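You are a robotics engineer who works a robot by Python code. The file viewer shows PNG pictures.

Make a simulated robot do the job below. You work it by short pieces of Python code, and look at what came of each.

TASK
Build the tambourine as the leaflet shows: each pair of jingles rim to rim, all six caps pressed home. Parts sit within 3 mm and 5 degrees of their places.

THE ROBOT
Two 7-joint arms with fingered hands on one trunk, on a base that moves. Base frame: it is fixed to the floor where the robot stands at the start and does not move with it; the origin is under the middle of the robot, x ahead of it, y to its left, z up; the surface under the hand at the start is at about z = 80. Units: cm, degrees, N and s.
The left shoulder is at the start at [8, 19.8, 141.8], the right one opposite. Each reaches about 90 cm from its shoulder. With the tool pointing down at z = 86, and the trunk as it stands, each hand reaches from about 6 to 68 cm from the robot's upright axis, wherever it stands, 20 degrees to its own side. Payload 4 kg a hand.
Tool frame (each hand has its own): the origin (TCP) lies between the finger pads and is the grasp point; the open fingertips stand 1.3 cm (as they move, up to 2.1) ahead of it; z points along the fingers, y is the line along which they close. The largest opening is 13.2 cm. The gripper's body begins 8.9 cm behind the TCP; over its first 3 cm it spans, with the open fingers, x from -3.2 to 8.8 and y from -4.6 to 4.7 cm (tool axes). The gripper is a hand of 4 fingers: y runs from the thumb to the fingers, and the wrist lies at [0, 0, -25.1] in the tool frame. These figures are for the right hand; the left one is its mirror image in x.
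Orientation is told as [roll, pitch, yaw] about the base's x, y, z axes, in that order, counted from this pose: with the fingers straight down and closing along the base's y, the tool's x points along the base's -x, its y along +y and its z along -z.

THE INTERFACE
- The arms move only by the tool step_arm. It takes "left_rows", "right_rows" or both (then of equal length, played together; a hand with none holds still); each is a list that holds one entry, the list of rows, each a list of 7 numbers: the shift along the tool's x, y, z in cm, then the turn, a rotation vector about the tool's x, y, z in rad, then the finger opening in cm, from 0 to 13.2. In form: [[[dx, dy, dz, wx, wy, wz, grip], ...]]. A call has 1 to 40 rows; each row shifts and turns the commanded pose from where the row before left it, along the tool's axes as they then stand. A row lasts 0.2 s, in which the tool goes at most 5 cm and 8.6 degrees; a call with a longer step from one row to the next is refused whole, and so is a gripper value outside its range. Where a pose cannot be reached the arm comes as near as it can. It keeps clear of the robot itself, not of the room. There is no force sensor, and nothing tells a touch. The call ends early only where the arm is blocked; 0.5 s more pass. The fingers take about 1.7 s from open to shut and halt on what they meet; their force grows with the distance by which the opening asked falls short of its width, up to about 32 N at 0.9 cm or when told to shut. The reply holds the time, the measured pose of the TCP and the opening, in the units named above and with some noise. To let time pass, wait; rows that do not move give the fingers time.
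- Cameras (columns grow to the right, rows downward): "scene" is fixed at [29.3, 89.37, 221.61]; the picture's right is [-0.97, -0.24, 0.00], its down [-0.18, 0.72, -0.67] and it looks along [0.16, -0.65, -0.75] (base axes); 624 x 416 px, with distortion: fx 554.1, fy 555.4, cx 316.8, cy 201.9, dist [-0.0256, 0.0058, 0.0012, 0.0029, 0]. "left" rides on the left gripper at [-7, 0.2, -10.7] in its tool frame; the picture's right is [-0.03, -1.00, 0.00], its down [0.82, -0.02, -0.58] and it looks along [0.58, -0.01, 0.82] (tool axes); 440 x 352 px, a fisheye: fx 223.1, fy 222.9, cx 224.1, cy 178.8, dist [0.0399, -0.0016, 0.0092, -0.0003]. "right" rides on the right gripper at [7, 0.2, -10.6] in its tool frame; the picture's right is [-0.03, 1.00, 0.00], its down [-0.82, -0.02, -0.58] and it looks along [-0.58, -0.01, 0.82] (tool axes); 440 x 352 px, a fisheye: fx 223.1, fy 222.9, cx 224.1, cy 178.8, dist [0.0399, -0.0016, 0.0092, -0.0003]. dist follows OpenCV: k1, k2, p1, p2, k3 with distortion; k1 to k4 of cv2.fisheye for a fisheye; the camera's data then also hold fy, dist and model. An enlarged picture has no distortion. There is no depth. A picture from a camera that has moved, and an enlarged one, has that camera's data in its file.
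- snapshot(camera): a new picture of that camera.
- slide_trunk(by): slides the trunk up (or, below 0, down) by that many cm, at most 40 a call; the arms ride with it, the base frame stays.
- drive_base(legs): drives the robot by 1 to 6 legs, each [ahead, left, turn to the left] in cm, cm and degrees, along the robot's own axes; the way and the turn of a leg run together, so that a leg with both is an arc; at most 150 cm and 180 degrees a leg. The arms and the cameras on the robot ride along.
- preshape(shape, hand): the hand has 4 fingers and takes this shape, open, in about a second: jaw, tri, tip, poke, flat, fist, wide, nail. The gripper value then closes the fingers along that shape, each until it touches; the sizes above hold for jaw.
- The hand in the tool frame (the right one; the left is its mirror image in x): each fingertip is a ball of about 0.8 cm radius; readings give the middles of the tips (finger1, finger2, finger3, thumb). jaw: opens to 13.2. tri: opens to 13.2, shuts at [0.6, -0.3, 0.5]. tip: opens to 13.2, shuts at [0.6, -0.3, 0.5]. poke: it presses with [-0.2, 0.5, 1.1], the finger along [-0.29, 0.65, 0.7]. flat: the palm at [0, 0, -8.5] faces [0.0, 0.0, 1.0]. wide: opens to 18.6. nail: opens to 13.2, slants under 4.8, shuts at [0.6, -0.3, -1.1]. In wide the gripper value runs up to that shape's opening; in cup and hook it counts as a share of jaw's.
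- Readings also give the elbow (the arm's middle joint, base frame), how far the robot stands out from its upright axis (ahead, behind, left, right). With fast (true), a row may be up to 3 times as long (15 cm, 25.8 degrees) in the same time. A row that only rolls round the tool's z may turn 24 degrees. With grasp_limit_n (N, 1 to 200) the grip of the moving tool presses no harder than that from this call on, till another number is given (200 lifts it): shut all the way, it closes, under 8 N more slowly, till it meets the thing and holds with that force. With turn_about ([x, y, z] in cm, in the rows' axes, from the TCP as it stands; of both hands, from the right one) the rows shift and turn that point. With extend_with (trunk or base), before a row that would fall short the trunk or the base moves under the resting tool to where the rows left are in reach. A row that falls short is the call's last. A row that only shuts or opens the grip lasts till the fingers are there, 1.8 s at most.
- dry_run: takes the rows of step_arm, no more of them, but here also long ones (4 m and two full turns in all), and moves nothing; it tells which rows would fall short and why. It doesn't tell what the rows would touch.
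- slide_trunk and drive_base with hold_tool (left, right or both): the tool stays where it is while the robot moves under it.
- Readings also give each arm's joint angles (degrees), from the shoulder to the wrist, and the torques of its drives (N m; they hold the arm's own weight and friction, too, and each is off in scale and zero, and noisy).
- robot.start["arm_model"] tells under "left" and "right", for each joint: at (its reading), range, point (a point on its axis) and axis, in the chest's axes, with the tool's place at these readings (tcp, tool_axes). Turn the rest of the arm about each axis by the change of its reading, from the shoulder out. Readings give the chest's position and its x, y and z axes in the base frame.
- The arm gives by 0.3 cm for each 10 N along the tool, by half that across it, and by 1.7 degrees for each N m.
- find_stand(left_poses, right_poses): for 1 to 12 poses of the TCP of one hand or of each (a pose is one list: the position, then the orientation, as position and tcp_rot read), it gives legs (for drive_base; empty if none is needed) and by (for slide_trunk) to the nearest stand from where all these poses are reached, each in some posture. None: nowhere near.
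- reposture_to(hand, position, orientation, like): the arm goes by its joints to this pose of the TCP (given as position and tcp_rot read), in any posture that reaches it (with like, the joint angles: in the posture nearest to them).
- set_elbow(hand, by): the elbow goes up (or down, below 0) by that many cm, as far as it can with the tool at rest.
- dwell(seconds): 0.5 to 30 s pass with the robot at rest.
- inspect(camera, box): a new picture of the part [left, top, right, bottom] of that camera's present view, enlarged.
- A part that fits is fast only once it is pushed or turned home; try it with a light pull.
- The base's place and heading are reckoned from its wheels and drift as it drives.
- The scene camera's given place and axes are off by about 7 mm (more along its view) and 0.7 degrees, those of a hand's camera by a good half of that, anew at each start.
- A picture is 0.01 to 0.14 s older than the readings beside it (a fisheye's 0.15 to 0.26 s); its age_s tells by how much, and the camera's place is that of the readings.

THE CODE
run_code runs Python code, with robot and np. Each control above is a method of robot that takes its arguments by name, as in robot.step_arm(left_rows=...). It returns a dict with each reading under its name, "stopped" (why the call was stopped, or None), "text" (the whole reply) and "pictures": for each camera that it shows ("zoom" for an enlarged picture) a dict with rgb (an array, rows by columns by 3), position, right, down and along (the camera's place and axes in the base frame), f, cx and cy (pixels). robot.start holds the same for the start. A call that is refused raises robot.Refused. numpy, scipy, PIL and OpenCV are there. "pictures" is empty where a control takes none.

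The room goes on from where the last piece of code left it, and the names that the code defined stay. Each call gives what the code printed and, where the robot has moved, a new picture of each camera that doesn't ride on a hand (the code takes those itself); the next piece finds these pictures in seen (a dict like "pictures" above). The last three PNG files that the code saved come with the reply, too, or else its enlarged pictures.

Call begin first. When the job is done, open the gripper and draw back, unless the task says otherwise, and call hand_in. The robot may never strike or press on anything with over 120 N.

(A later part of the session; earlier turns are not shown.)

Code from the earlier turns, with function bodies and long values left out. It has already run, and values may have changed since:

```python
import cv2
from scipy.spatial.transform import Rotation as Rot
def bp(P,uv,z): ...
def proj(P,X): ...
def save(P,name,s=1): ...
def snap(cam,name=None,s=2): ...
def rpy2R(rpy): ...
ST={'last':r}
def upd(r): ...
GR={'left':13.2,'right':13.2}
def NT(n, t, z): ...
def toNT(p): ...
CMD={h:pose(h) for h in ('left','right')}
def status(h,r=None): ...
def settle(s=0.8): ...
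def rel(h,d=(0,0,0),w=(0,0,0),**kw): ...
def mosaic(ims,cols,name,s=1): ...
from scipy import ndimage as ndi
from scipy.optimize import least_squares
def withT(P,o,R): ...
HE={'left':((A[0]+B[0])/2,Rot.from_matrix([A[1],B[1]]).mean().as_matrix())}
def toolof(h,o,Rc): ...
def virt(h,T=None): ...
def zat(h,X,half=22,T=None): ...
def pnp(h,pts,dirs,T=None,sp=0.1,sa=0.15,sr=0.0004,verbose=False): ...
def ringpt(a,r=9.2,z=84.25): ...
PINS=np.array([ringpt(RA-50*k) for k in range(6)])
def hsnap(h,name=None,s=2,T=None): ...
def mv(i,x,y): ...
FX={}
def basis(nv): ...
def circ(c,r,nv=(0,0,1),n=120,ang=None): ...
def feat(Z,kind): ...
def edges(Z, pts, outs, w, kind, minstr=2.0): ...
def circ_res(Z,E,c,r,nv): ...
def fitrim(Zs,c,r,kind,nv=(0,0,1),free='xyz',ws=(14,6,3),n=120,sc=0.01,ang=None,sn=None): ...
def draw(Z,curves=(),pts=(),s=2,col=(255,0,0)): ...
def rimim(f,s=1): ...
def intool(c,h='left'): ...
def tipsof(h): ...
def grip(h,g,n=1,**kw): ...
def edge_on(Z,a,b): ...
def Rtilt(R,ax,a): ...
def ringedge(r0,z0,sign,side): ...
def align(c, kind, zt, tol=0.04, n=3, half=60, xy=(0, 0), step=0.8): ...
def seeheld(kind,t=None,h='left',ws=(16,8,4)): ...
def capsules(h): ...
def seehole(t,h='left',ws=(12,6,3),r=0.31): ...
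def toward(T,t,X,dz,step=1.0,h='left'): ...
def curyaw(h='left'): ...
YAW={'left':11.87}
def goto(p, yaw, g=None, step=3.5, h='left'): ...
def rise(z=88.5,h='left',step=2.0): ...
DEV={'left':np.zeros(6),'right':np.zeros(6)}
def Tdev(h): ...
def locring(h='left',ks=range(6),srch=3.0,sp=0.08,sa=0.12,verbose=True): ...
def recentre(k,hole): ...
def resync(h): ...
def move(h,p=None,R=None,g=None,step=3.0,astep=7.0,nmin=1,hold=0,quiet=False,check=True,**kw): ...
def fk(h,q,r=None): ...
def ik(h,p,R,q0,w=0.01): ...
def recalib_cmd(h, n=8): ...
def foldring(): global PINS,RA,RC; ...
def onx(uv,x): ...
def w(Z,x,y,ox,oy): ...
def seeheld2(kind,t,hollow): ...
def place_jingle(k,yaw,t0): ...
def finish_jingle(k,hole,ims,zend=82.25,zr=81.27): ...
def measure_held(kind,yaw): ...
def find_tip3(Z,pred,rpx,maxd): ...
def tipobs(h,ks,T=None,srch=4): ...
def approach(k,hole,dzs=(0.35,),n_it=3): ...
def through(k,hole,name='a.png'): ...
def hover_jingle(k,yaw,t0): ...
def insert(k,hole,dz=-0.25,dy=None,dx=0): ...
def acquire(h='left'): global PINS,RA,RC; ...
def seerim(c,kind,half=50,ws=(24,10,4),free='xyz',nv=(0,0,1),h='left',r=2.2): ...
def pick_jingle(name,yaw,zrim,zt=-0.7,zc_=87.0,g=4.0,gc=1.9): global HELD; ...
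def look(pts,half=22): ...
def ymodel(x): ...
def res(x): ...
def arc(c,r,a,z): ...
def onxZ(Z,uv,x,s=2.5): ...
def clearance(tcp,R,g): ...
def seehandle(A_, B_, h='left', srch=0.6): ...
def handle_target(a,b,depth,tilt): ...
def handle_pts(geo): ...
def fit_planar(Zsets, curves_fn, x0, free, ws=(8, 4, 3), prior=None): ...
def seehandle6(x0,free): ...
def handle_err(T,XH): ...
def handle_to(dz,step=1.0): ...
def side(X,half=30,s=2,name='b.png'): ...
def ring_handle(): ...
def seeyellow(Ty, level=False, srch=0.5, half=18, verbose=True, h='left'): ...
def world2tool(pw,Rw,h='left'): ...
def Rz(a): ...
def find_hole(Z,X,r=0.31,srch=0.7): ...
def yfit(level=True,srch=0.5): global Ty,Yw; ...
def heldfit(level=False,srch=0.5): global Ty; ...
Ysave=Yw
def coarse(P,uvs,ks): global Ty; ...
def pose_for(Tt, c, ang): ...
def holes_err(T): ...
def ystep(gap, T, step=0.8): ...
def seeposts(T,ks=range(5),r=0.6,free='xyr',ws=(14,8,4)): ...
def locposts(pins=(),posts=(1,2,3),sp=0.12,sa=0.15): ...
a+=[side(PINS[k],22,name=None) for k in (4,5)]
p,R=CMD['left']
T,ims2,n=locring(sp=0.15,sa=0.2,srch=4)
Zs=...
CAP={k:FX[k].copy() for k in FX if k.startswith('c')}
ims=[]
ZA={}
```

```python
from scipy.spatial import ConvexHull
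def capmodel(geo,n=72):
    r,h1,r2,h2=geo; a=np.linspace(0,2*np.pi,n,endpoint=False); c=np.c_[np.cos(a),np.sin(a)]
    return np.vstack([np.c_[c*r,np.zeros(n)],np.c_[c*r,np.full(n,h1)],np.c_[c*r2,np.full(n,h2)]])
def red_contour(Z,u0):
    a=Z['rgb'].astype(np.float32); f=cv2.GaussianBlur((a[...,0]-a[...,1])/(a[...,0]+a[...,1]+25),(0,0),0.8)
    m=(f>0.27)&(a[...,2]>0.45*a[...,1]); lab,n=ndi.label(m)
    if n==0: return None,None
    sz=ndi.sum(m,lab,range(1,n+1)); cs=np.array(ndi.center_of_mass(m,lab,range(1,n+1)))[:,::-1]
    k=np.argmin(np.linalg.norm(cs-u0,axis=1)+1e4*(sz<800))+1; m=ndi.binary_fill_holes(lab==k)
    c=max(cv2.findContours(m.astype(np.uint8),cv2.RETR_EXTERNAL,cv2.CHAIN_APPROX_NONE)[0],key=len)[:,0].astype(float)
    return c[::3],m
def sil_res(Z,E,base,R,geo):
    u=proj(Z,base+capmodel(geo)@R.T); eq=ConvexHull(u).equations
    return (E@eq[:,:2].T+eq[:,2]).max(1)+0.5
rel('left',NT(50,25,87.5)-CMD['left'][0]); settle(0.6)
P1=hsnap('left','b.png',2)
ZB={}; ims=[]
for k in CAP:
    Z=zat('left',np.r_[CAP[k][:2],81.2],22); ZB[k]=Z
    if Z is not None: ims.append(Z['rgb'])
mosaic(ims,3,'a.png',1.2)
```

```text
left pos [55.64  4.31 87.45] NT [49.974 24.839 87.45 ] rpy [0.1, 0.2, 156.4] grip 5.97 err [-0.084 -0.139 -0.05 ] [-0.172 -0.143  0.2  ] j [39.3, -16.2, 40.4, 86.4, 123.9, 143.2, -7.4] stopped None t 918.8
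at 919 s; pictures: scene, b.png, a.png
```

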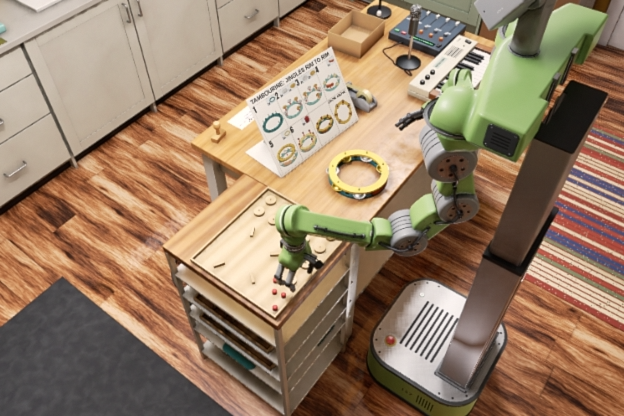

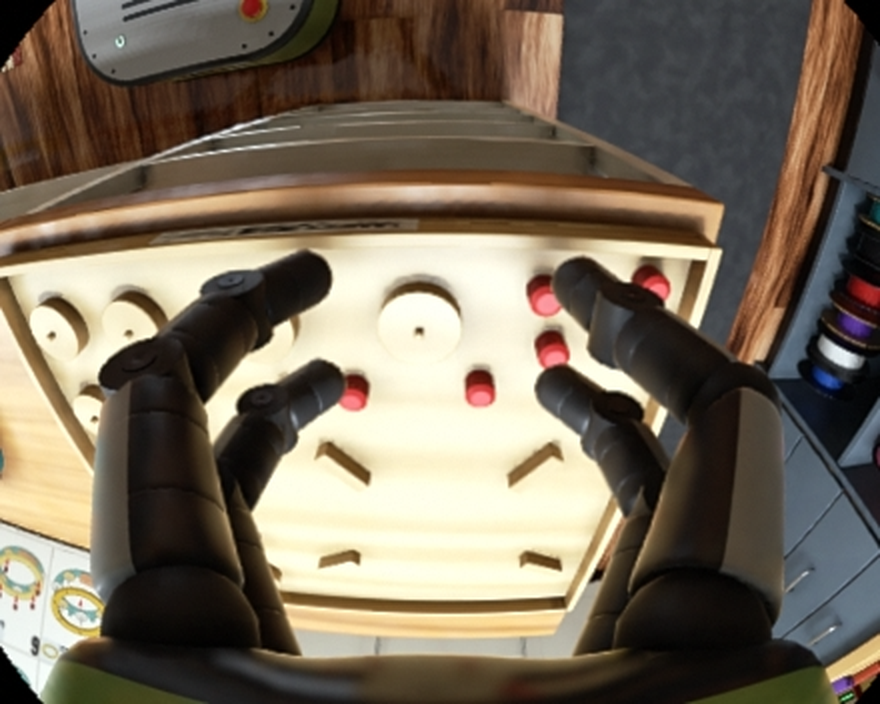

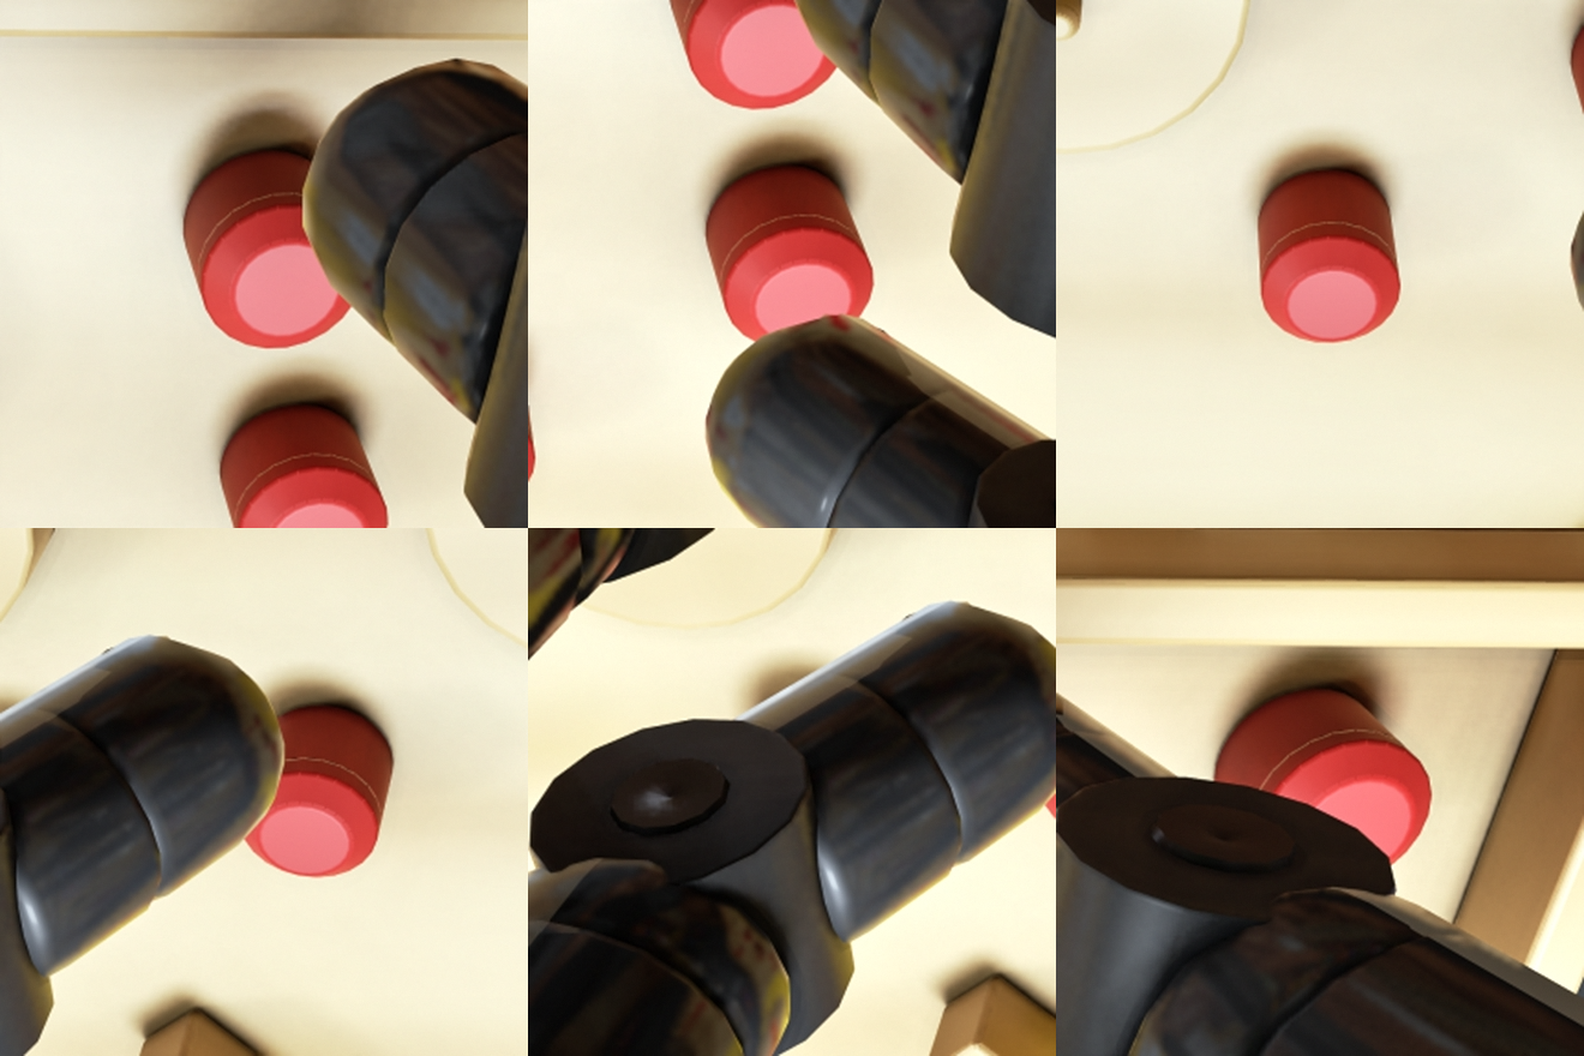

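```python
def _samp(F,Q): return cv2.remap(F,Q[...,0].astype(np.float32),Q[...,1].astype(np.float32),cv2.INTER_LINEAR,borderMode=cv2.BORDER_REPLICATE)
def _hull(Z,base,R,geo):
    u=proj(Z,base+capmodel(geo)@R.T); return u,ConvexHull(u)
def cap_edges(Z,base,R,geo,w):
    if '_f' not in Z:
        a=cv2.GaussianBlur(Z['rgb'].astype(np.float32),(0,0),0.7); Z['_a']=a
        Z['_f']=(a[...,0]-a[...,1]-0.9*np.maximum(a[...,1]-a[...,2],0))/(a[...,0]+40)
    a,f=Z['_a'],Z['_f']; u,H=_hull(Z,base,R,geo); v=u[H.vertices]; v=np.vstack([v,v[:1]])
    L=np.r_[0,np.cumsum(np.linalg.norm(np.diff(v,axis=0),axis=1))]; t=np.linspace(0,L[-1],120,endpoint=False)
    q=np.c_[np.interp(t,L,v[:,0]),np.interp(t,L,v[:,1])]; s=np.arange(-w,w+.01,.25); out=[]
    an=np.linspace(0,2*np.pi,60,endpoint=False); top=proj(Z,base+np.c_[np.cos(an)*geo[2],np.sin(an)*geo[2],np.full(60,geo[3])]@R.T)
    for i,(q,F) in enumerate(((q,f),(top,a[...,1].copy()))):
        tg=np.roll(q,-1,0)-np.roll(q,1,0); nn=np.c_[tg[:,1],-tg[:,0]]; nn/=np.linalg.norm(nn,axis=1,keepdims=True)
        nn*=np.sign(((q-q.mean(0))*nn).sum(1))[:,None]
        V=_samp(F,q[:,None]+s[None,:,None]*nn[:,None]); G=-ndi.gaussian_filter1d(V,3,axis=1,order=1)*4; k=G.argmax(1); E=q+s[k][:,None]*nn
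        fi=_samp(f,(E-nn*4)[None])[0]; fo=_samp(f,(E+nn*4)[None])[0]; bo=_samp(a[...,0].copy(),(E+nn*9)[None])[0]
        ok=(k>1)&(k<len(s)-2)&(E.min(1)>3)&(E.max(1)<436)
        ok&=((fi>0.25)&(fo<0.15)&(G.max(1)>0.04)) if i==0 else ((fi>0.2)&(fo>0.25)&(G.max(1)>2))
        out.append((E[ok],nn[ok],bo[ok]))
    return out
def cap_res(Z,ed,base,R,geo):
    u,H=_hull(Z,base,R,geo); eq=H.equations; sc=((base-Z['position'])@Z['along'])/Z['f']
    e1=((ed[0][0]@eq[:,:2].T+eq[:,2]).max(1)*sc) if len(ed[0][0]) else np.zeros(0)
    e2=circ_res(Z,ed[1][0],base+R[:,2]*geo[3],geo[2],R[:,2]) if len(ed[1][0]) else np.zeros(0)
    return np.r_[e1,e2]
def capim(Z,base,R,geo,ed=None):
    im=Z['rgb'].copy(); u=proj(Z,base+capmodel(geo,36)@R.T)
    for x in u: cv2.circle(im,(int(round(x[0])),int(round(x[1]))),1,(0,0,255),-1)
    if ed:
        for e in ed:
            for x in e[0]: cv2.circle(im,(int(round(x[0])),int(round(x[1]))),1,(0,255,0),-1)
    return im
def cap_init(Z,base,R,geo,mode='z'):
    # shift so that the pink top matches
    a=Z['rgb'].astype(np.float32); m=((a[...,0]-a[...,1])>70)&(a[...,2]>0.8*a[...,1])
    g=np.where(m,a[...,1],0); X=base+R[:,2]*geo[3]; rp=geo[2]*Z['f']/((X-Z['position'])@Z['along'])
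    m2=ndi.gaussian_filter(m.astype(np.float32),rp*0.3)>0.9
    resp=ndi.gaussian_filter(g,rp*0.55); yy,xx=np.mgrid[:440,:440]; pr=proj(Z,X)
    k=np.argmax(np.where(m2&(np.hypot(xx-pr[0],yy-pr[1])<rp*2.2),resp,-1)); y0,x0=divmod(k,440)
    return bp(Z,[x0,y0],X[2])-R[:,2]*geo[3]
geo=np.array([0.7,1.05,0.45,1.3]); I3=np.eye(3)
B={k:cap_init(ZA[k],np.r_[CAP[k][:2],80.45],I3,geo) for k in CAP}
ks=list(CAP); views=[(k,ZA[k]) for k in ks]+[(k,ZB[k]) for k in ks if k!='c5']
x=np.r_[geo,np.array([B[k][:2] for k in ks]).ravel(),np.zeros(3)]
def unp(x,k,Z):
    i=ks.index(k); b=np.r_[x[4+2*i:6+2*i],80.45]
    return b+(x[-3:] if Z is ZB[k] else 0)
for w in (25,12,6,3):
    eds=[cap_edges(Z,unp(x,k,Z),I3,x[:4],w) for k,Z in views]
    def res(x): return np.r_[np.concatenate([cap_res(Z,e,unp(x,k,Z),I3,x[:4]) for (k,Z),e in zip(views,eds)]),x[-3:]*0.05]
    x=least_squares(res,x,loss='cauchy',f_scale=0.002*w).x
    print(w,x[:4],x[-3:],np.median(np.abs(res(x))))
GEO=x[:4].copy(); CAP={k:unp(x,k,None) for k in ks}; print({k:toNT(v) for k,v in CAP.items()})
mosaic([capim(Z,unp(x,k,Z),I3,GEO,e) for (k,Z),e in zip(views,eds)],4,'a.png',1)
```

```text
25 [0.747 1.18  0.471 1.426] [ 0.182  0.058 -0.148] 0.003987746412853461
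12 [0.747 1.18  0.471 1.425] [ 0.182  0.058 -0.146] 0.003770626666011053
6 [0.748 1.179 0.472 1.424] [ 0.183  0.058 -0.146] 0.0033421101152697474
3 [0.748 1.178 0.472 1.423] [ 0.184  0.058 -0.147] 0.003327832003303177
{'c1': array([51.568, 29.25 , 80.45 ]), 'c2': array([54.426, 29.902, 80.45 ]), 'c3': array([56.67 , 26.601, 80.45 ]), 'c4': array([56.892, 20.361, 80.45 ]), 'c5': array([57.112, 16.919, 80.45 ]), 'c6': array([50.959, 34.083, 80.45 ])}
at 919 s; pictures: a.png
```

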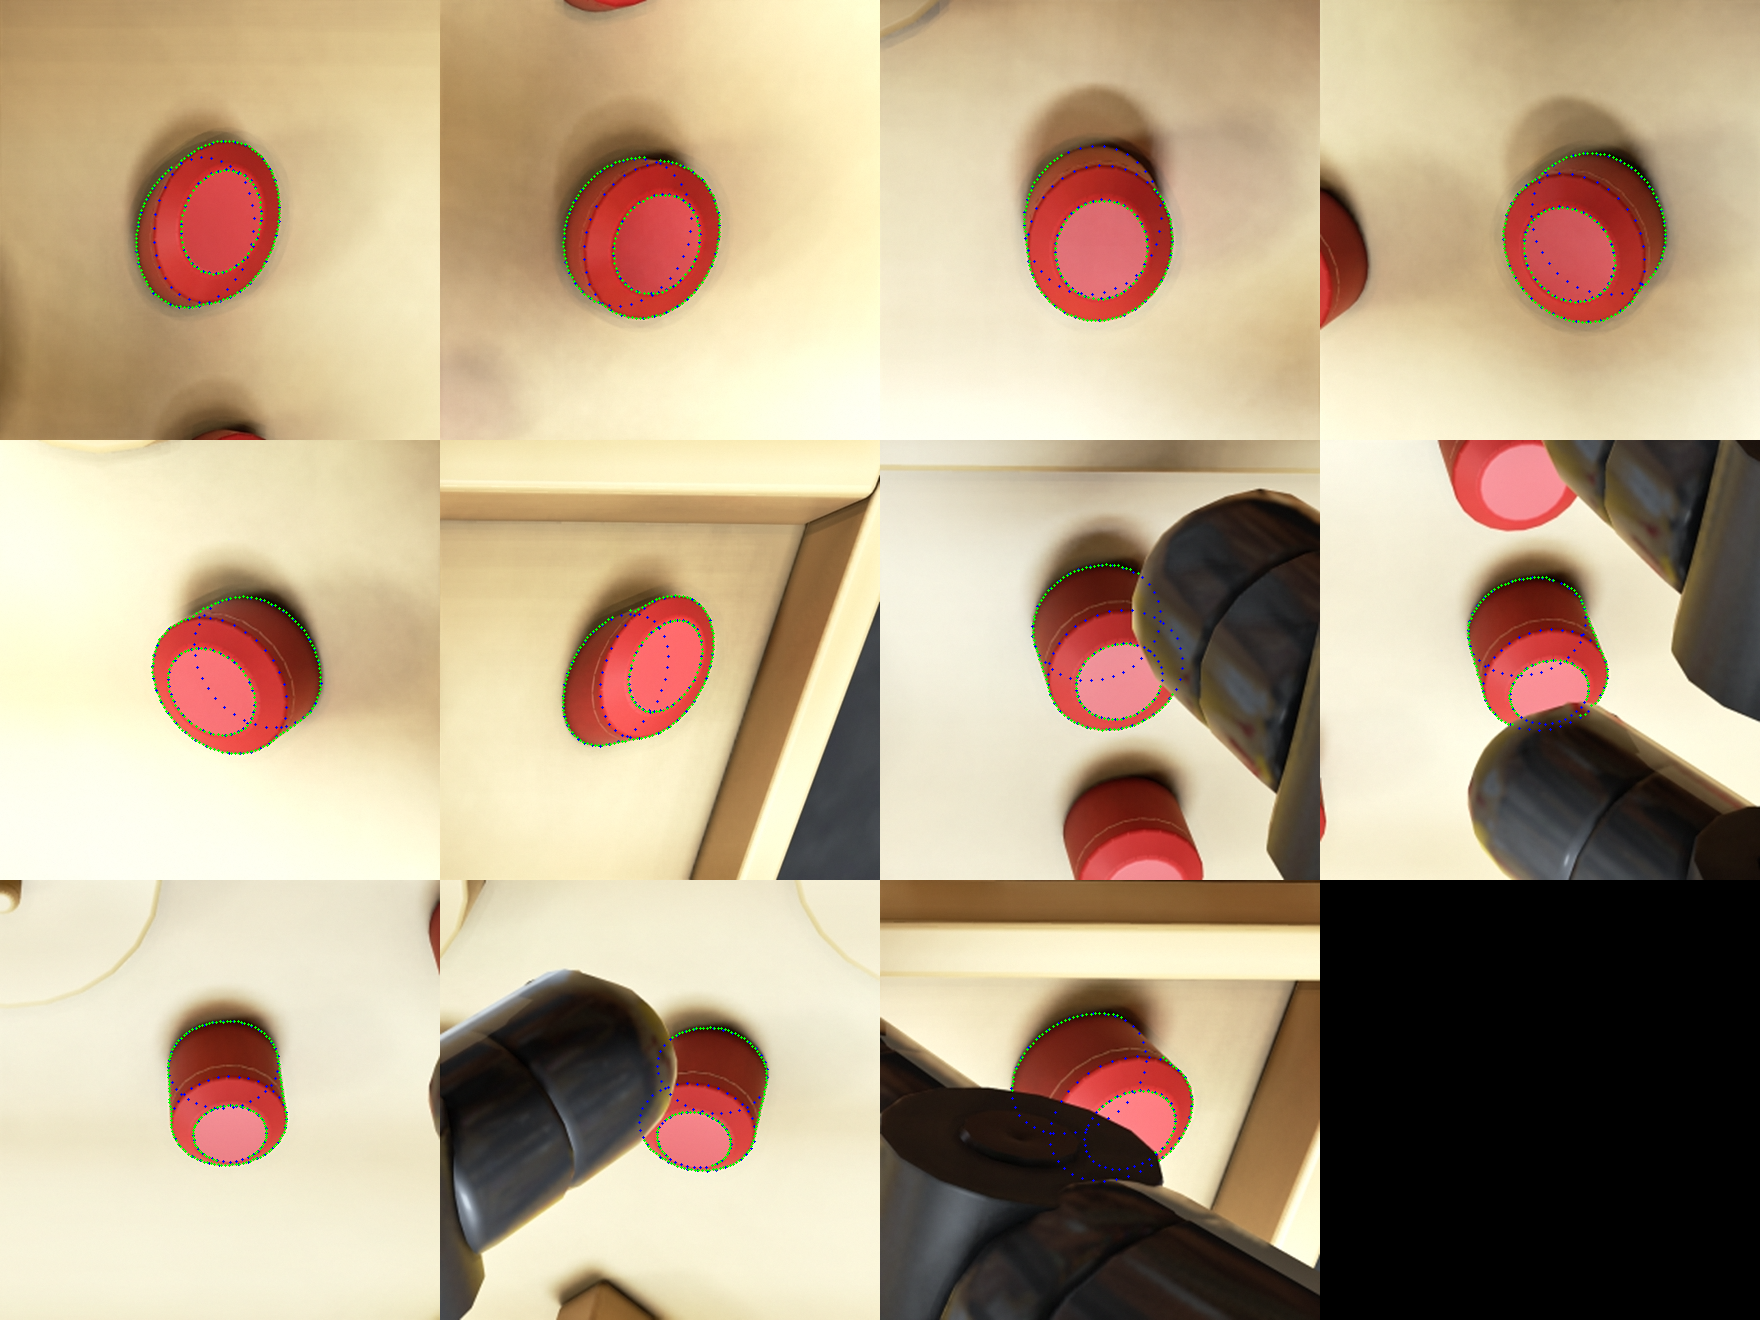

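```python
PP=hsnap('left')
ped=[bp(PP,np.array(u)/2,82.1) for u in [(419,333),(130,333),(52,335)]]
print([toNT(x).round(2) for x in ped])
sup=[]
for a in (92.7,17.4,-63,173.6):
    d=Ysave[1]@np.array([np.cos(np.radians(a)),np.sin(np.radians(a)),0]); sup+= [Ysave[0]+d*r for r in np.arange(7.4,11.2,0.4)]
print('wall',[toNT(bp(PP,np.array(u)/2,81.8)).round(2) for u in [(420,234),(600,238),(706,262),(660,395)]])
print('floor edge',[toNT(bp(PP,np.array(u)/2,80.45)).round(2) for u in [(690,262),(655,390)]])
print({k:toNT(v).round(1) for k,v in FX.items() if not k.startswith('c')})
```

```text
[array([52.84, 23.99, 82.1 ]), array([52.47,  9.78, 82.1 ]), array([52.37,  3.92, 82.1 ])]
wall [array([48.63, 24.19, 81.8 ]), array([48.7 , 31.13, 81.8 ]), array([49.48, 36.16, 81.8 ]), array([56.73, 35.84, 81.8 ])]
floor edge [array([50.07, 36.21, 80.45]), array([57.52, 36.31, 80.45])]
{'Sh1': array([77.5,  2.8, 82.2]), 'Gh1': array([71.8,  2.5, 82. ]), 'Gd1': array([65.4,  2.6, 81.7]), 'Sd1': array([58.9,  2.8, 81.6]), 'Gd2': array([52.3,  2.3, 81.2]), 'Gd3': array([77.9,  8.6, 81.7]), 'Sd2': array([72. ,  8.5, 81.8]), 'Sh2': array([65.3,  8.8, 81.8]), 'Gh2': array([59. ,  8.8, 81.7]), 'Sh3': array([52.8,  8.8, 81.7]), 'Sd3': array([52.8, 16.2, 82. ]), 'Gh3': array([53.1, 24. , 81.9]), 'h1': array([66.2, 26.3, 82.5]), 'h2': array([66.1, 21.6, 82.5]), 'y1': array([64.6, 31.9, 82.8]), 'y2': array([72.3, 33.1, 82.8]), 'y3': array([78.1, 28.1, 82.7]), 'y4': array([77.9, 20.5, 82.9]), 'y5': array([72.1, 15.2, 82.5]), 'y6': array([64.4, 17. , 82.7])}
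at 919 s; pictures: none, as the robot has not moved
```

```python
PED=[NT(52.84,24.0,0)[:2],NT(52.6,16.2,0)[:2],NT(52.47,9.3,0)[:2],NT(59,9.2,0)[:2]]
WN,WT=49.15,36.1
def clear(k,yaw,left,g=2.5,xs=-1.8):
    R=rpy2R([0,0,yaw]); c=CAP[k][:2]-R[:2,0]*xs; pts=[]
    for x in (-1.8,1.8):
        ys=[g/2+0.8,g/2+1.3]+([1.2] if x!=xs else [])
        pts+=[c+R[:2,0]*x+R[:2,1]*y*s for y in ys for s in (1,-1)]
    pts=np.array(pts); d=[]
    for j in left:
        if j!=k: d.append(np.linalg.norm(pts-CAP[j][:2],axis=1).min()-0.75)
    for q in PED: d.append(np.linalg.norm(pts-q,axis=1).min()-1.9)
    for q in sup: d.append(np.linalg.norm(pts-q[:2],axis=1).min()-0.65)
    nt=np.array([toNT(np.r_[q,0]) for q in pts]); d+=[(nt[:,0]-WN).min(),(WT-nt[:,1]).min()]
    return min(d)-0.82
left=list(CAP)
for k in ['c4','c5','c3','c2','c1','c6']:
    ys=np.arange(-40,235,10); print(k,' '.join('%d:%.1f'%(y,clear(k,y,left)) for y in ys if clear(k,y,left)>-0.8)); 
    left.remove(k)
```

```text
c4 0:-0.8 10:-0.5 20:-0.2 30:-0.5 70:-0.8 110:-0.7 120:-0.3 130:-0.1 140:-0.4 150:-0.7 170:-0.7 180:-0.3 190:0.1 200:0.2 210:0.2 220:0.3 230:0.1
c5 50:-0.6 60:-0.5 70:-0.7 80:-0.7 90:-0.6 100:-0.3 110:0.1 120:-0.3 170:-0.3 220:-0.6 230:-0.1
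c3 80:-0.3 90:-0.5 100:-0.6 110:-0.6 120:-0.4 130:-0.1 140:0.3 150:0.8 160:0.5 170:0.3 180:0.0 190:-0.1 200:-0.1 210:0.2 220:0.4 230:-0.3
c2 -40:-0.5 -30:-0.7 -20:-0.6 -10:-0.2 0:-0.6 30:-0.7 40:-0.4 50:-0.1 60:-0.5 100:-0.7 110:-0.1 120:0.3 130:0.7 140:0.8 150:0.9 160:1.0 170:1.3 180:1.5 190:1.2 200:0.9 210:0.7 220:0.4 230:-0.1
c1 140:-0.5 150:0.2 160:0.2 170:0.1 180:0.2 190:0.2 200:-0.1 210:-0.6
c6
at 919 s; pictures: none, as the robot has not moved
```

```python
RUP=np.diag([1.,-1,-1])   # upright cap in the tool frame
def fitcap(Z,base,R,tilt=False,ws=(30,14,6,3),init=False,sz=0.5):
    base=base.copy()
    if init: base=cap_init(Z,base,R,GEO)
    x=np.zeros(5); b0=base; R0=R
    def unp(x):
        Rr=R0@Rot.from_rotvec([x[3],x[4],0]).as_matrix(); return b0+x[:3]+R0[:,2]*0.9-Rr[:,2]*0.9,Rr
    for w in ws:
        ed=cap_edges(Z,*unp(x),GEO,w)
        def res(x): return np.r_[cap_res(Z,ed,*unp(x),GEO),x[2]*0.003/sz,x[:2]*0.001,x[3:]*(0.02 if tilt else 3)]
        x=least_squares(res,x,loss='cauchy',f_scale=0.002*w).x
    b,Rr=unp(x); e=np.abs(res(x)[:-5])
    return dict(b=b,R=Rr,n=(len(ed[0][0]),len(ed[1][0])),inl=(e<0.012).mean() if len(e) else 0,im=capim(Z,b,Rr,GEO,ed))
def seecap(b,R=RUP,tilt=False,init=False,half=22,h='left',verbose=True,**kw):
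    p,Rh=CMD[h]; Z=withT(zat(h,p+Rh@(b+R[:,2]*0.7),half),*HE[h])
    g=fitcap(Z,b,R,tilt,init=init,**kw)
    if verbose: print('  cap base',g['b'].round(3),'mid',(g['b']+g['R'][:,2]*1.0).round(2),'tilt',np.degrees(g['R'][:2,2]).round(1),'n',g['n'],'inl',round(g['inl'],2))
    return g
def capfit(k,init=False):
    p,R=CMD['left']; g=seecap(R.T@(CAP[k]-p),R.T,init=init); CAP[k]=p+R@g['b']; return g
def capgo(k,zb,yaw,xs=-1.8,step=1.0,g=None):
    R=rpy2R([0,0,yaw]); move('left',CAP[k]-R@np.array([xs,0,zb]),R,step=step,quiet=True,g=g); settle(0.6)
k='c3'; yaw=150
goto(CAP[k]-rpy2R([0,0,yaw])@np.array([-1.8,0,5.5]),yaw,g=2.6); settle(0.6)
gs=[capfit(k,True)]
capgo(k,3.4,yaw); gs.append(capfit(k))
capgo(k,2.2,yaw,step=0.6); gs.append(capfit(k))
print(tipsof('left').round(2).tolist()); status('left')
mosaic([g['im'] for g in gs],3,'a.png',1.3); P1=snap('left','b.png',2)
```

```text
cap base [-1.885  0.025  5.624] mid [-1.88  0.03  4.62] tilt [0.5 0. ] n (95, 60) inl 0.97
  cap base [-1.688 -0.045  3.391] mid [-1.68 -0.04  2.39] tilt [0.6 0.2] n (96, 60) inl 0.99
  cap base [-1.826 -0.029  2.218] mid [-1.82 -0.02  1.22] tilt [0.4 0.5] n (73, 44) inl 0.96
[[-1.75, 2.11, 0.47], [1.85, 2.06, 0.59], [1.74, -2.17, 0.48], [-1.8, -2.13, 0.63]]
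left pos [64.11  2.33 82.72] NT [58.569 26.176 82.72 ] rpy [0.2, 0.2, 149.6] grip 2.49 err [ 0.009 -0.21   0.185] [-0.273 -0.072 -0.4  ] j [33.6, 3.7, 25.6, 71.5, 135.9, 125.7, 3.8] stopped None t 923.9
at 924 s; pictures: scene, a.png, b.png
```

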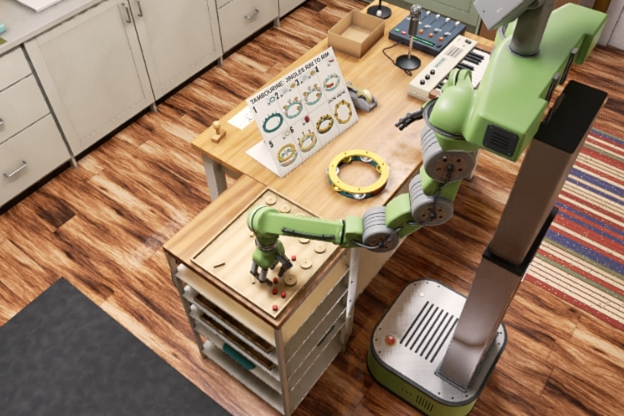

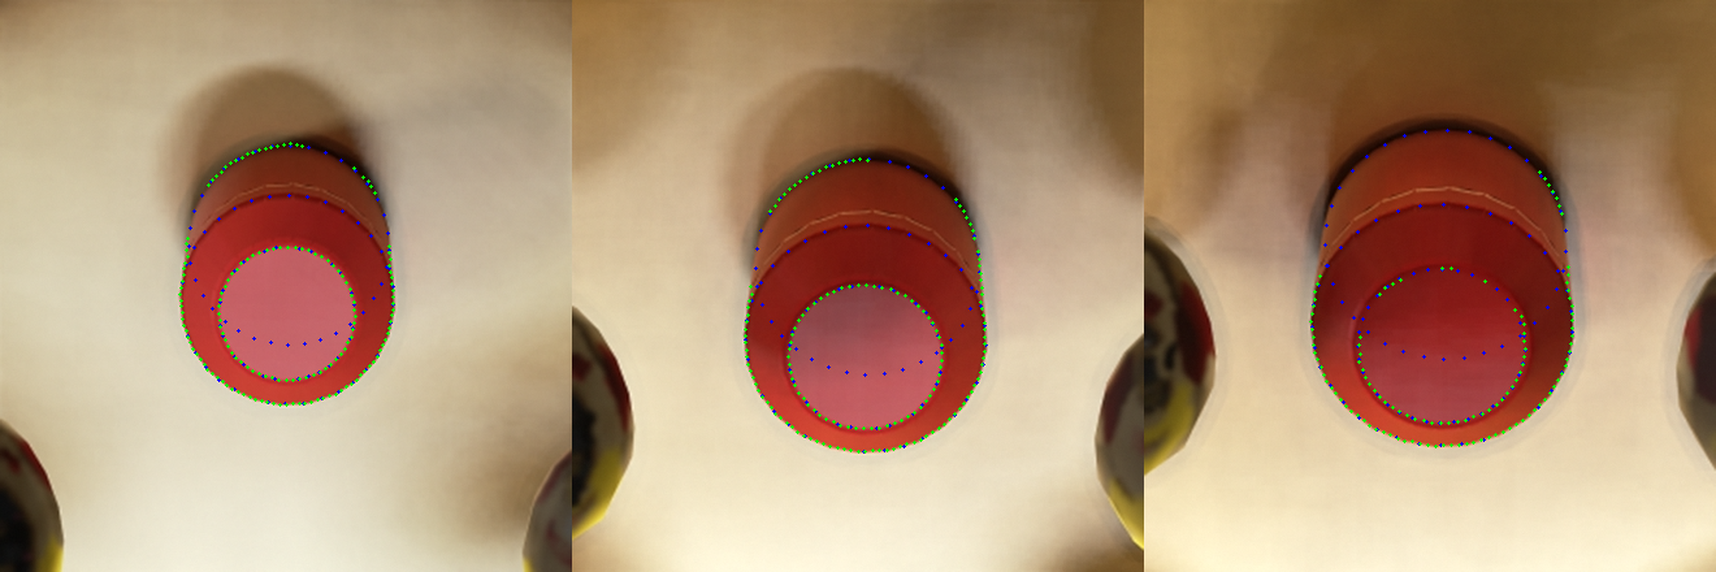

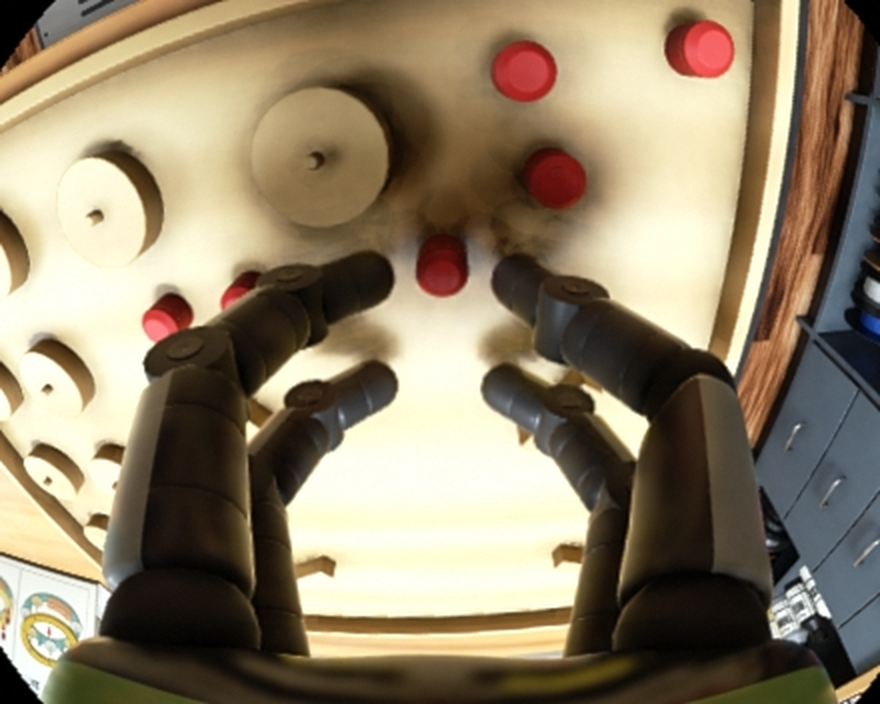

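```python
capgo(k,1.53,yaw,step=0.35); gs=[capfit(k)]; status('left')
grip('left',1.9,grasp_limit_n=6); grip('left',1.0); settle(0.5); print(ST['last']['left_grip_width'],tipsof('left').round(2).tolist())
g=seecap(gs[-1]['b'],RUP,tilt=True); gs.append(g)
rel('left',[0,0,1.0],step=0.35,quiet=True); settle(0.5)
g=seecap(g['b'],g['R'],tilt=True); gs.append(g); print(ST['last']['left_grip_width'],tipsof('left').round(2).tolist())
mosaic([g['im'] for g in gs],3,'a.png',1.3); P1=snap('left','b.png',2)
```

```text
cap base [-1.735  0.147  1.56 ] mid [-1.73  0.16  0.56] tilt [0.3 0.5] n (77, 26) inl 0.99
left pos [64.06  2.47 82.11] NT [58.47  26.287 82.11 ] rpy [0.1, 0.2, 149.6] grip 2.69 err [-0.033 -0.108  0.263] [-0.187 -0.123 -0.4  ] j [33.8, 4.2, 24.6, 71.0, 137.0, 123.9, 4.7] stopped None t 925.3
1.17 [[-1.76, 1.24, 0.39], [1.78, 0.73, 0.27], [1.76, -0.71, 0.3], [-1.81, -1.41, 0.53]]
  cap base [-2.932 -0.319 -0.735] mid [-2.98 -0.19 -1.73] tilt [-3.   7.5] n (22, 21) inl 0.88
  cap base [-2.104 -0.251 -0.028] mid [-2.55 -0.16 -0.92] tilt [-25.5   5. ] n (49, 18) inl 0.84
1.16 [[-1.72, 1.21, 0.49], [1.78, 0.73, 0.27], [1.76, -0.71, 0.3], [-1.81, -1.41, 0.53]]
at 929 s; pictures: scene, a.png, b.png
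```

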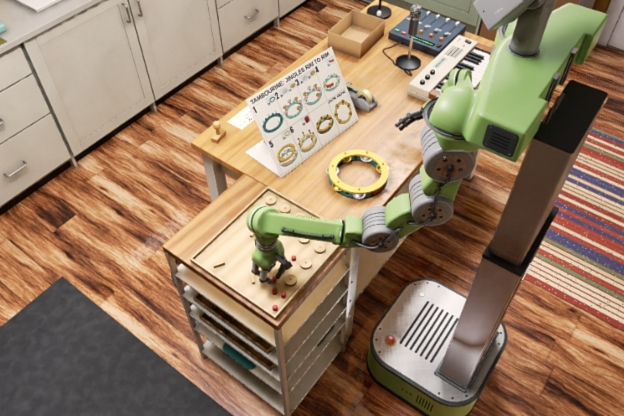

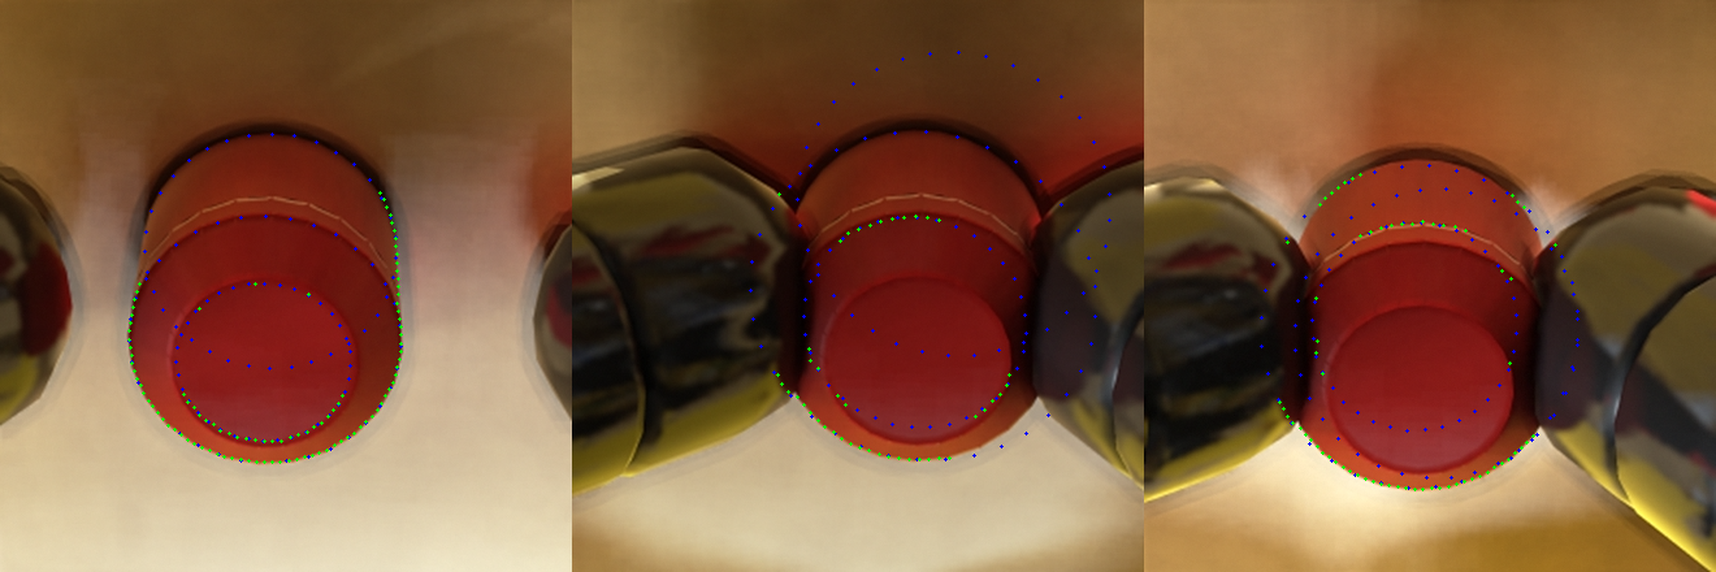

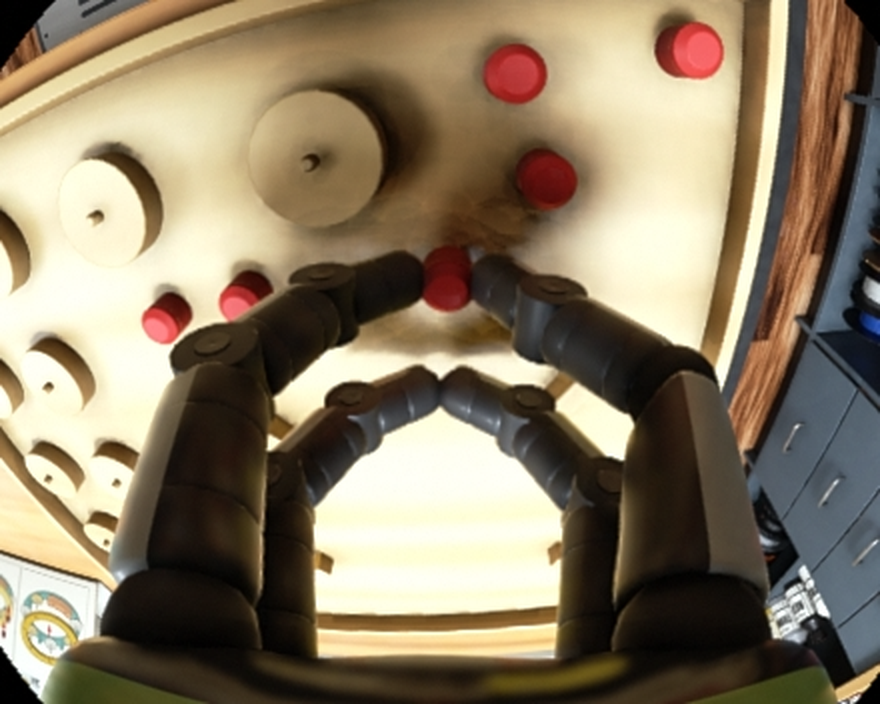

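```python
def hcurves(Z,b,R):
    v=R.T@(Z['position']-b); a0=np.arctan2(v[1],v[0]); r,h1,r2,h2=GEO; out=[]
    for rad,h,c,half,n in ((r,0,0,48,24),(r,h1,0,50,24),(r,h1,180,42,24),(r2,h2,0,176,48)):
        a=a0+np.radians(c+np.linspace(-half,half,n)); nn=np.c_[np.cos(a),np.sin(a),0*a]
        out.append((nn*rad+[0,0,h],nn))
    return np.vstack([o[0] for o in out]),np.vstack([o[1] for o in out]),np.concatenate([[i]*len(o[0]) for i,o in enumerate(out)])
def fitheld(Z,b0,R0,rng=(0.45,0.4),sz=0.15):
    a=np.log(cv2.GaussianBlur(Z['rgb'].astype(np.float32),(0,0),1.0)+25)
    gx=cv2.Sobel(a,cv2.CV_32F,1,0)/8; gy=cv2.Sobel(a,cv2.CV_32F,0,1)/8
    q,nn,ci=hcurves(Z,b0,R0)
    def unp(x):
        Rr=R0@Rot.from_rotvec([x[3],x[4],0]).as_matrix(); return b0+x[:3]+R0[:,2]*1.1-Rr[:,2]*1.1,Rr
    def geom(x):
        b,R=unp(x); u=proj(Z,b+q@R.T); t=np.cross([0,0,1],nn); d=proj(Z,b+(q+0.01*t)@R.T)-u; d/=np.linalg.norm(d,axis=1,keepdims=True); return u,np.c_[d[:,1],-d[:,0]]
    def gmag(Q,N): return np.linalg.norm(_samp(gx,Q)*N[...,:1]+_samp(gy,Q)*N[...,1:],axis=-1)
    best=(-1,)
    ax=R0.T@np.array([0,1.,0])
    for pit in np.radians(np.arange(-18,18.1,2)):
        x=np.array([0,0,0,ax[0]*pit,ax[1]*pit]); u,N=geom(x); J=np.array([(geom(x+np.eye(5)[i]*0.1)[0]-u).mean(0)/0.1 for i in (0,1)])
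        D=np.array([(dx,dy) for dx in np.arange(-rng[0],rng[0]+1e-6,0.0125) for dy in np.arange(-rng[1],rng[1]+1e-6,0.02)])
        G=np.minimum(gmag(u[None]+(D@J)[:,None],N[None]),0.03); s=G.mean(1); i=s.argmax()
        if s[i]>best[0]: best=(s[i],np.r_[D[i],x[2:]])
    x=best[1]
    for w in (6,4,3):
        u,N=geom(x); s=np.arange(-w,w+.01,.25); G=gmag(u[:,None]+s[None,:,None]*N[:,None],N[:,None])
        Gp=np.maximum(G-0.5*G.max(1,keepdims=True),0); off=(Gp*s).sum(1)/(Gp.sum(1)+1e-9); E=u+off[:,None]*N; ok=G.max(1)>0.008
        def res(x): return np.r_[((geom(x)[0]-E)*N).sum(1)[ok],x[2]/sz*3,x[3]/0.1,x[4]/0.1]
        x=least_squares(res,x,loss='cauchy',f_scale=1.0).x
    b,R=unp(x); im=Z['rgb'].copy(); im=np.clip(im.astype(float)*1.4,0,255).astype(np.uint8)
    for p_ in geom(x)[0]: cv2.circle(im,(int(round(p_[0])),int(round(p_[1]))),1,(0,255,0),-1)
    e=np.abs(res(x)[:-3]); return dict(b=b,R=R,im=im,score=best[0],inl=(e<1.5).sum()/len(q))
def seeheld(b,R,h='left',rng=(0.45,0.4),verbose=True):
    p,Rh=CMD[h]; Z=withT(zat(h,p+Rh@(b+R[:,2]*0.7),22),*HE[h]); g=fitheld(Z,b,R,rng); g['Z']=Z
    if verbose: print('  held base',g['b'].round(3),'tilt',np.degrees(g['R'][:2,2]).round(1),'score',round(float(g['score']),4),'inl',round(g['inl'],2))
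    return g
hs=[seeheld(np.array([-1.75,0.0,1.56]),RUP)]
settle(2.0); hs.append(seeheld(hs[0]['b'],hs[0]['R']))
rise(87.0); settle(1.0); hs.append(seeheld(hs[1]['b'],hs[1]['R']))
mosaic([g['im'] for g in hs],3,'a.png',1.3)
```

```text
held base [-1.74  -0.179  1.476] tilt [-0.1  0.1] score 0.0294 inl 0.78
  held base [-1.739 -0.189  1.46 ] tilt [-0.1 -1.7] score 0.0296 inl 0.8
  held base [-1.73  -0.186  1.474] tilt [-0.3 -1.9] score 0.03 inl 0.85
at 933 s; pictures: scene, a.png
```

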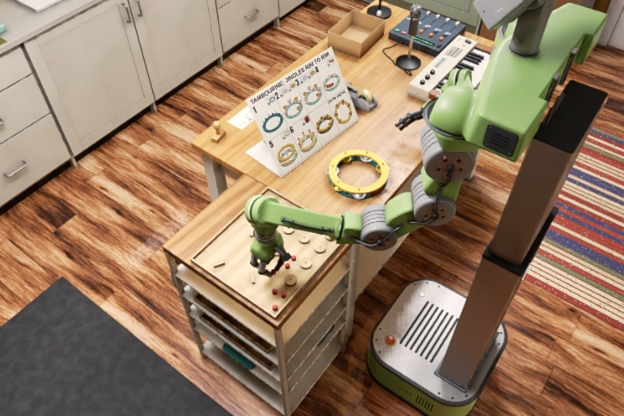

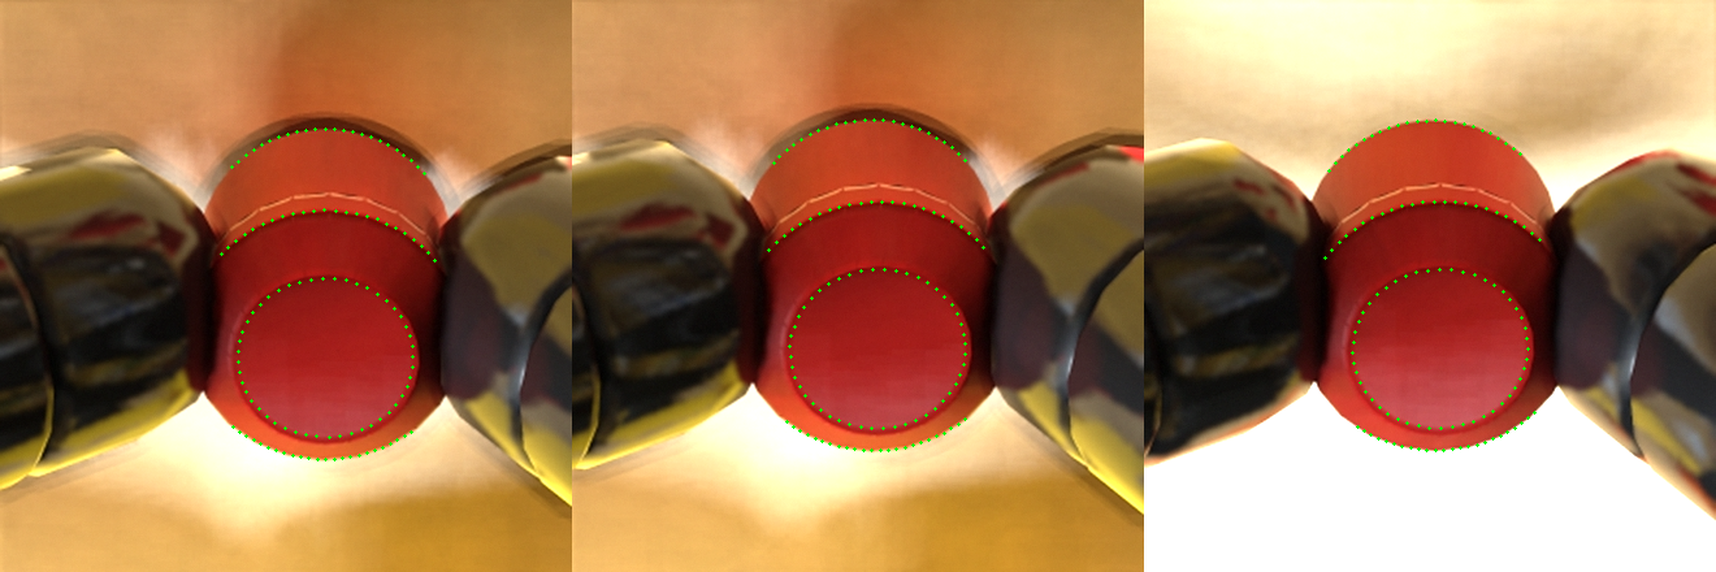

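```python
H=hs[-1]; DONE={}
def capover(k,gap,T,step=1.0,level=False):
    # move so that the held cap's mouth is gap above the tip of pin k
    p,R=CMD['left']; Rn=R
    if level:
        up=T[1]@H['R'][:,2]; w=np.cross(up,[0,0,1]); dR=Rot.from_rotvec(w).as_matrix(); Rn=dR@R; T=(T[0],dR@T[1])
    d=PINS[k]+[0,0,gap]-(T[0]+T[1]@H['b']); move('left',p+d,Rn,step=step,quiet=True); settle(0.6)
def caperr(k,T): return T[0]+T[1]@H['b']-PINS[k]
DEV['left']=np.array([0,0,0.14,0,0,0.])
k=4; yaw=210; YAW['left']=150
rise(88.5); goto(PINS[k]+[0,0,2.6]-rpy2R([0,0,yaw])@H['b'],yaw,step=3.0); settle(0.6); status('left')
H=seeheld(H['b'],H['R'])
T,ims2,n=locring(sp=0.2,sa=0.25,srch=4); print(caperr(k,T))
mosaic(ims2,6,'a.png',2); P1=snap('left','b.png',2); save(side(PINS[k]+[0,0,1.5],22,name=None),'c.png',1.6)
```

```text
left pos [ 47.25 -53.89  88.23] NT [ 63.997 -32.266  88.23 ] rpy [0.0, 0.3, -150.2] grip 1.17 err [ 0.22   0.007 -0.094] [ 0.15 -0.26 -0.2 ] j [-40.2, 36.2, 2.6, 62.9, 134.7, 126.8, 136.9] stopped None t 939.4
  held base [-1.705 -0.179  1.51 ] tilt [ 1.  -2.5] score 0.03 inl 0.93
  loc [0, 2, 4, 5] res [0.4 0.3 0.3 0.5] dev [0.135 0.022 0.014] [ 0.292 -0.149 -0.201]
[0.161 0.042 2.57 ]
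at 939 s; pictures: scene, a.png, b.png, c.png
```

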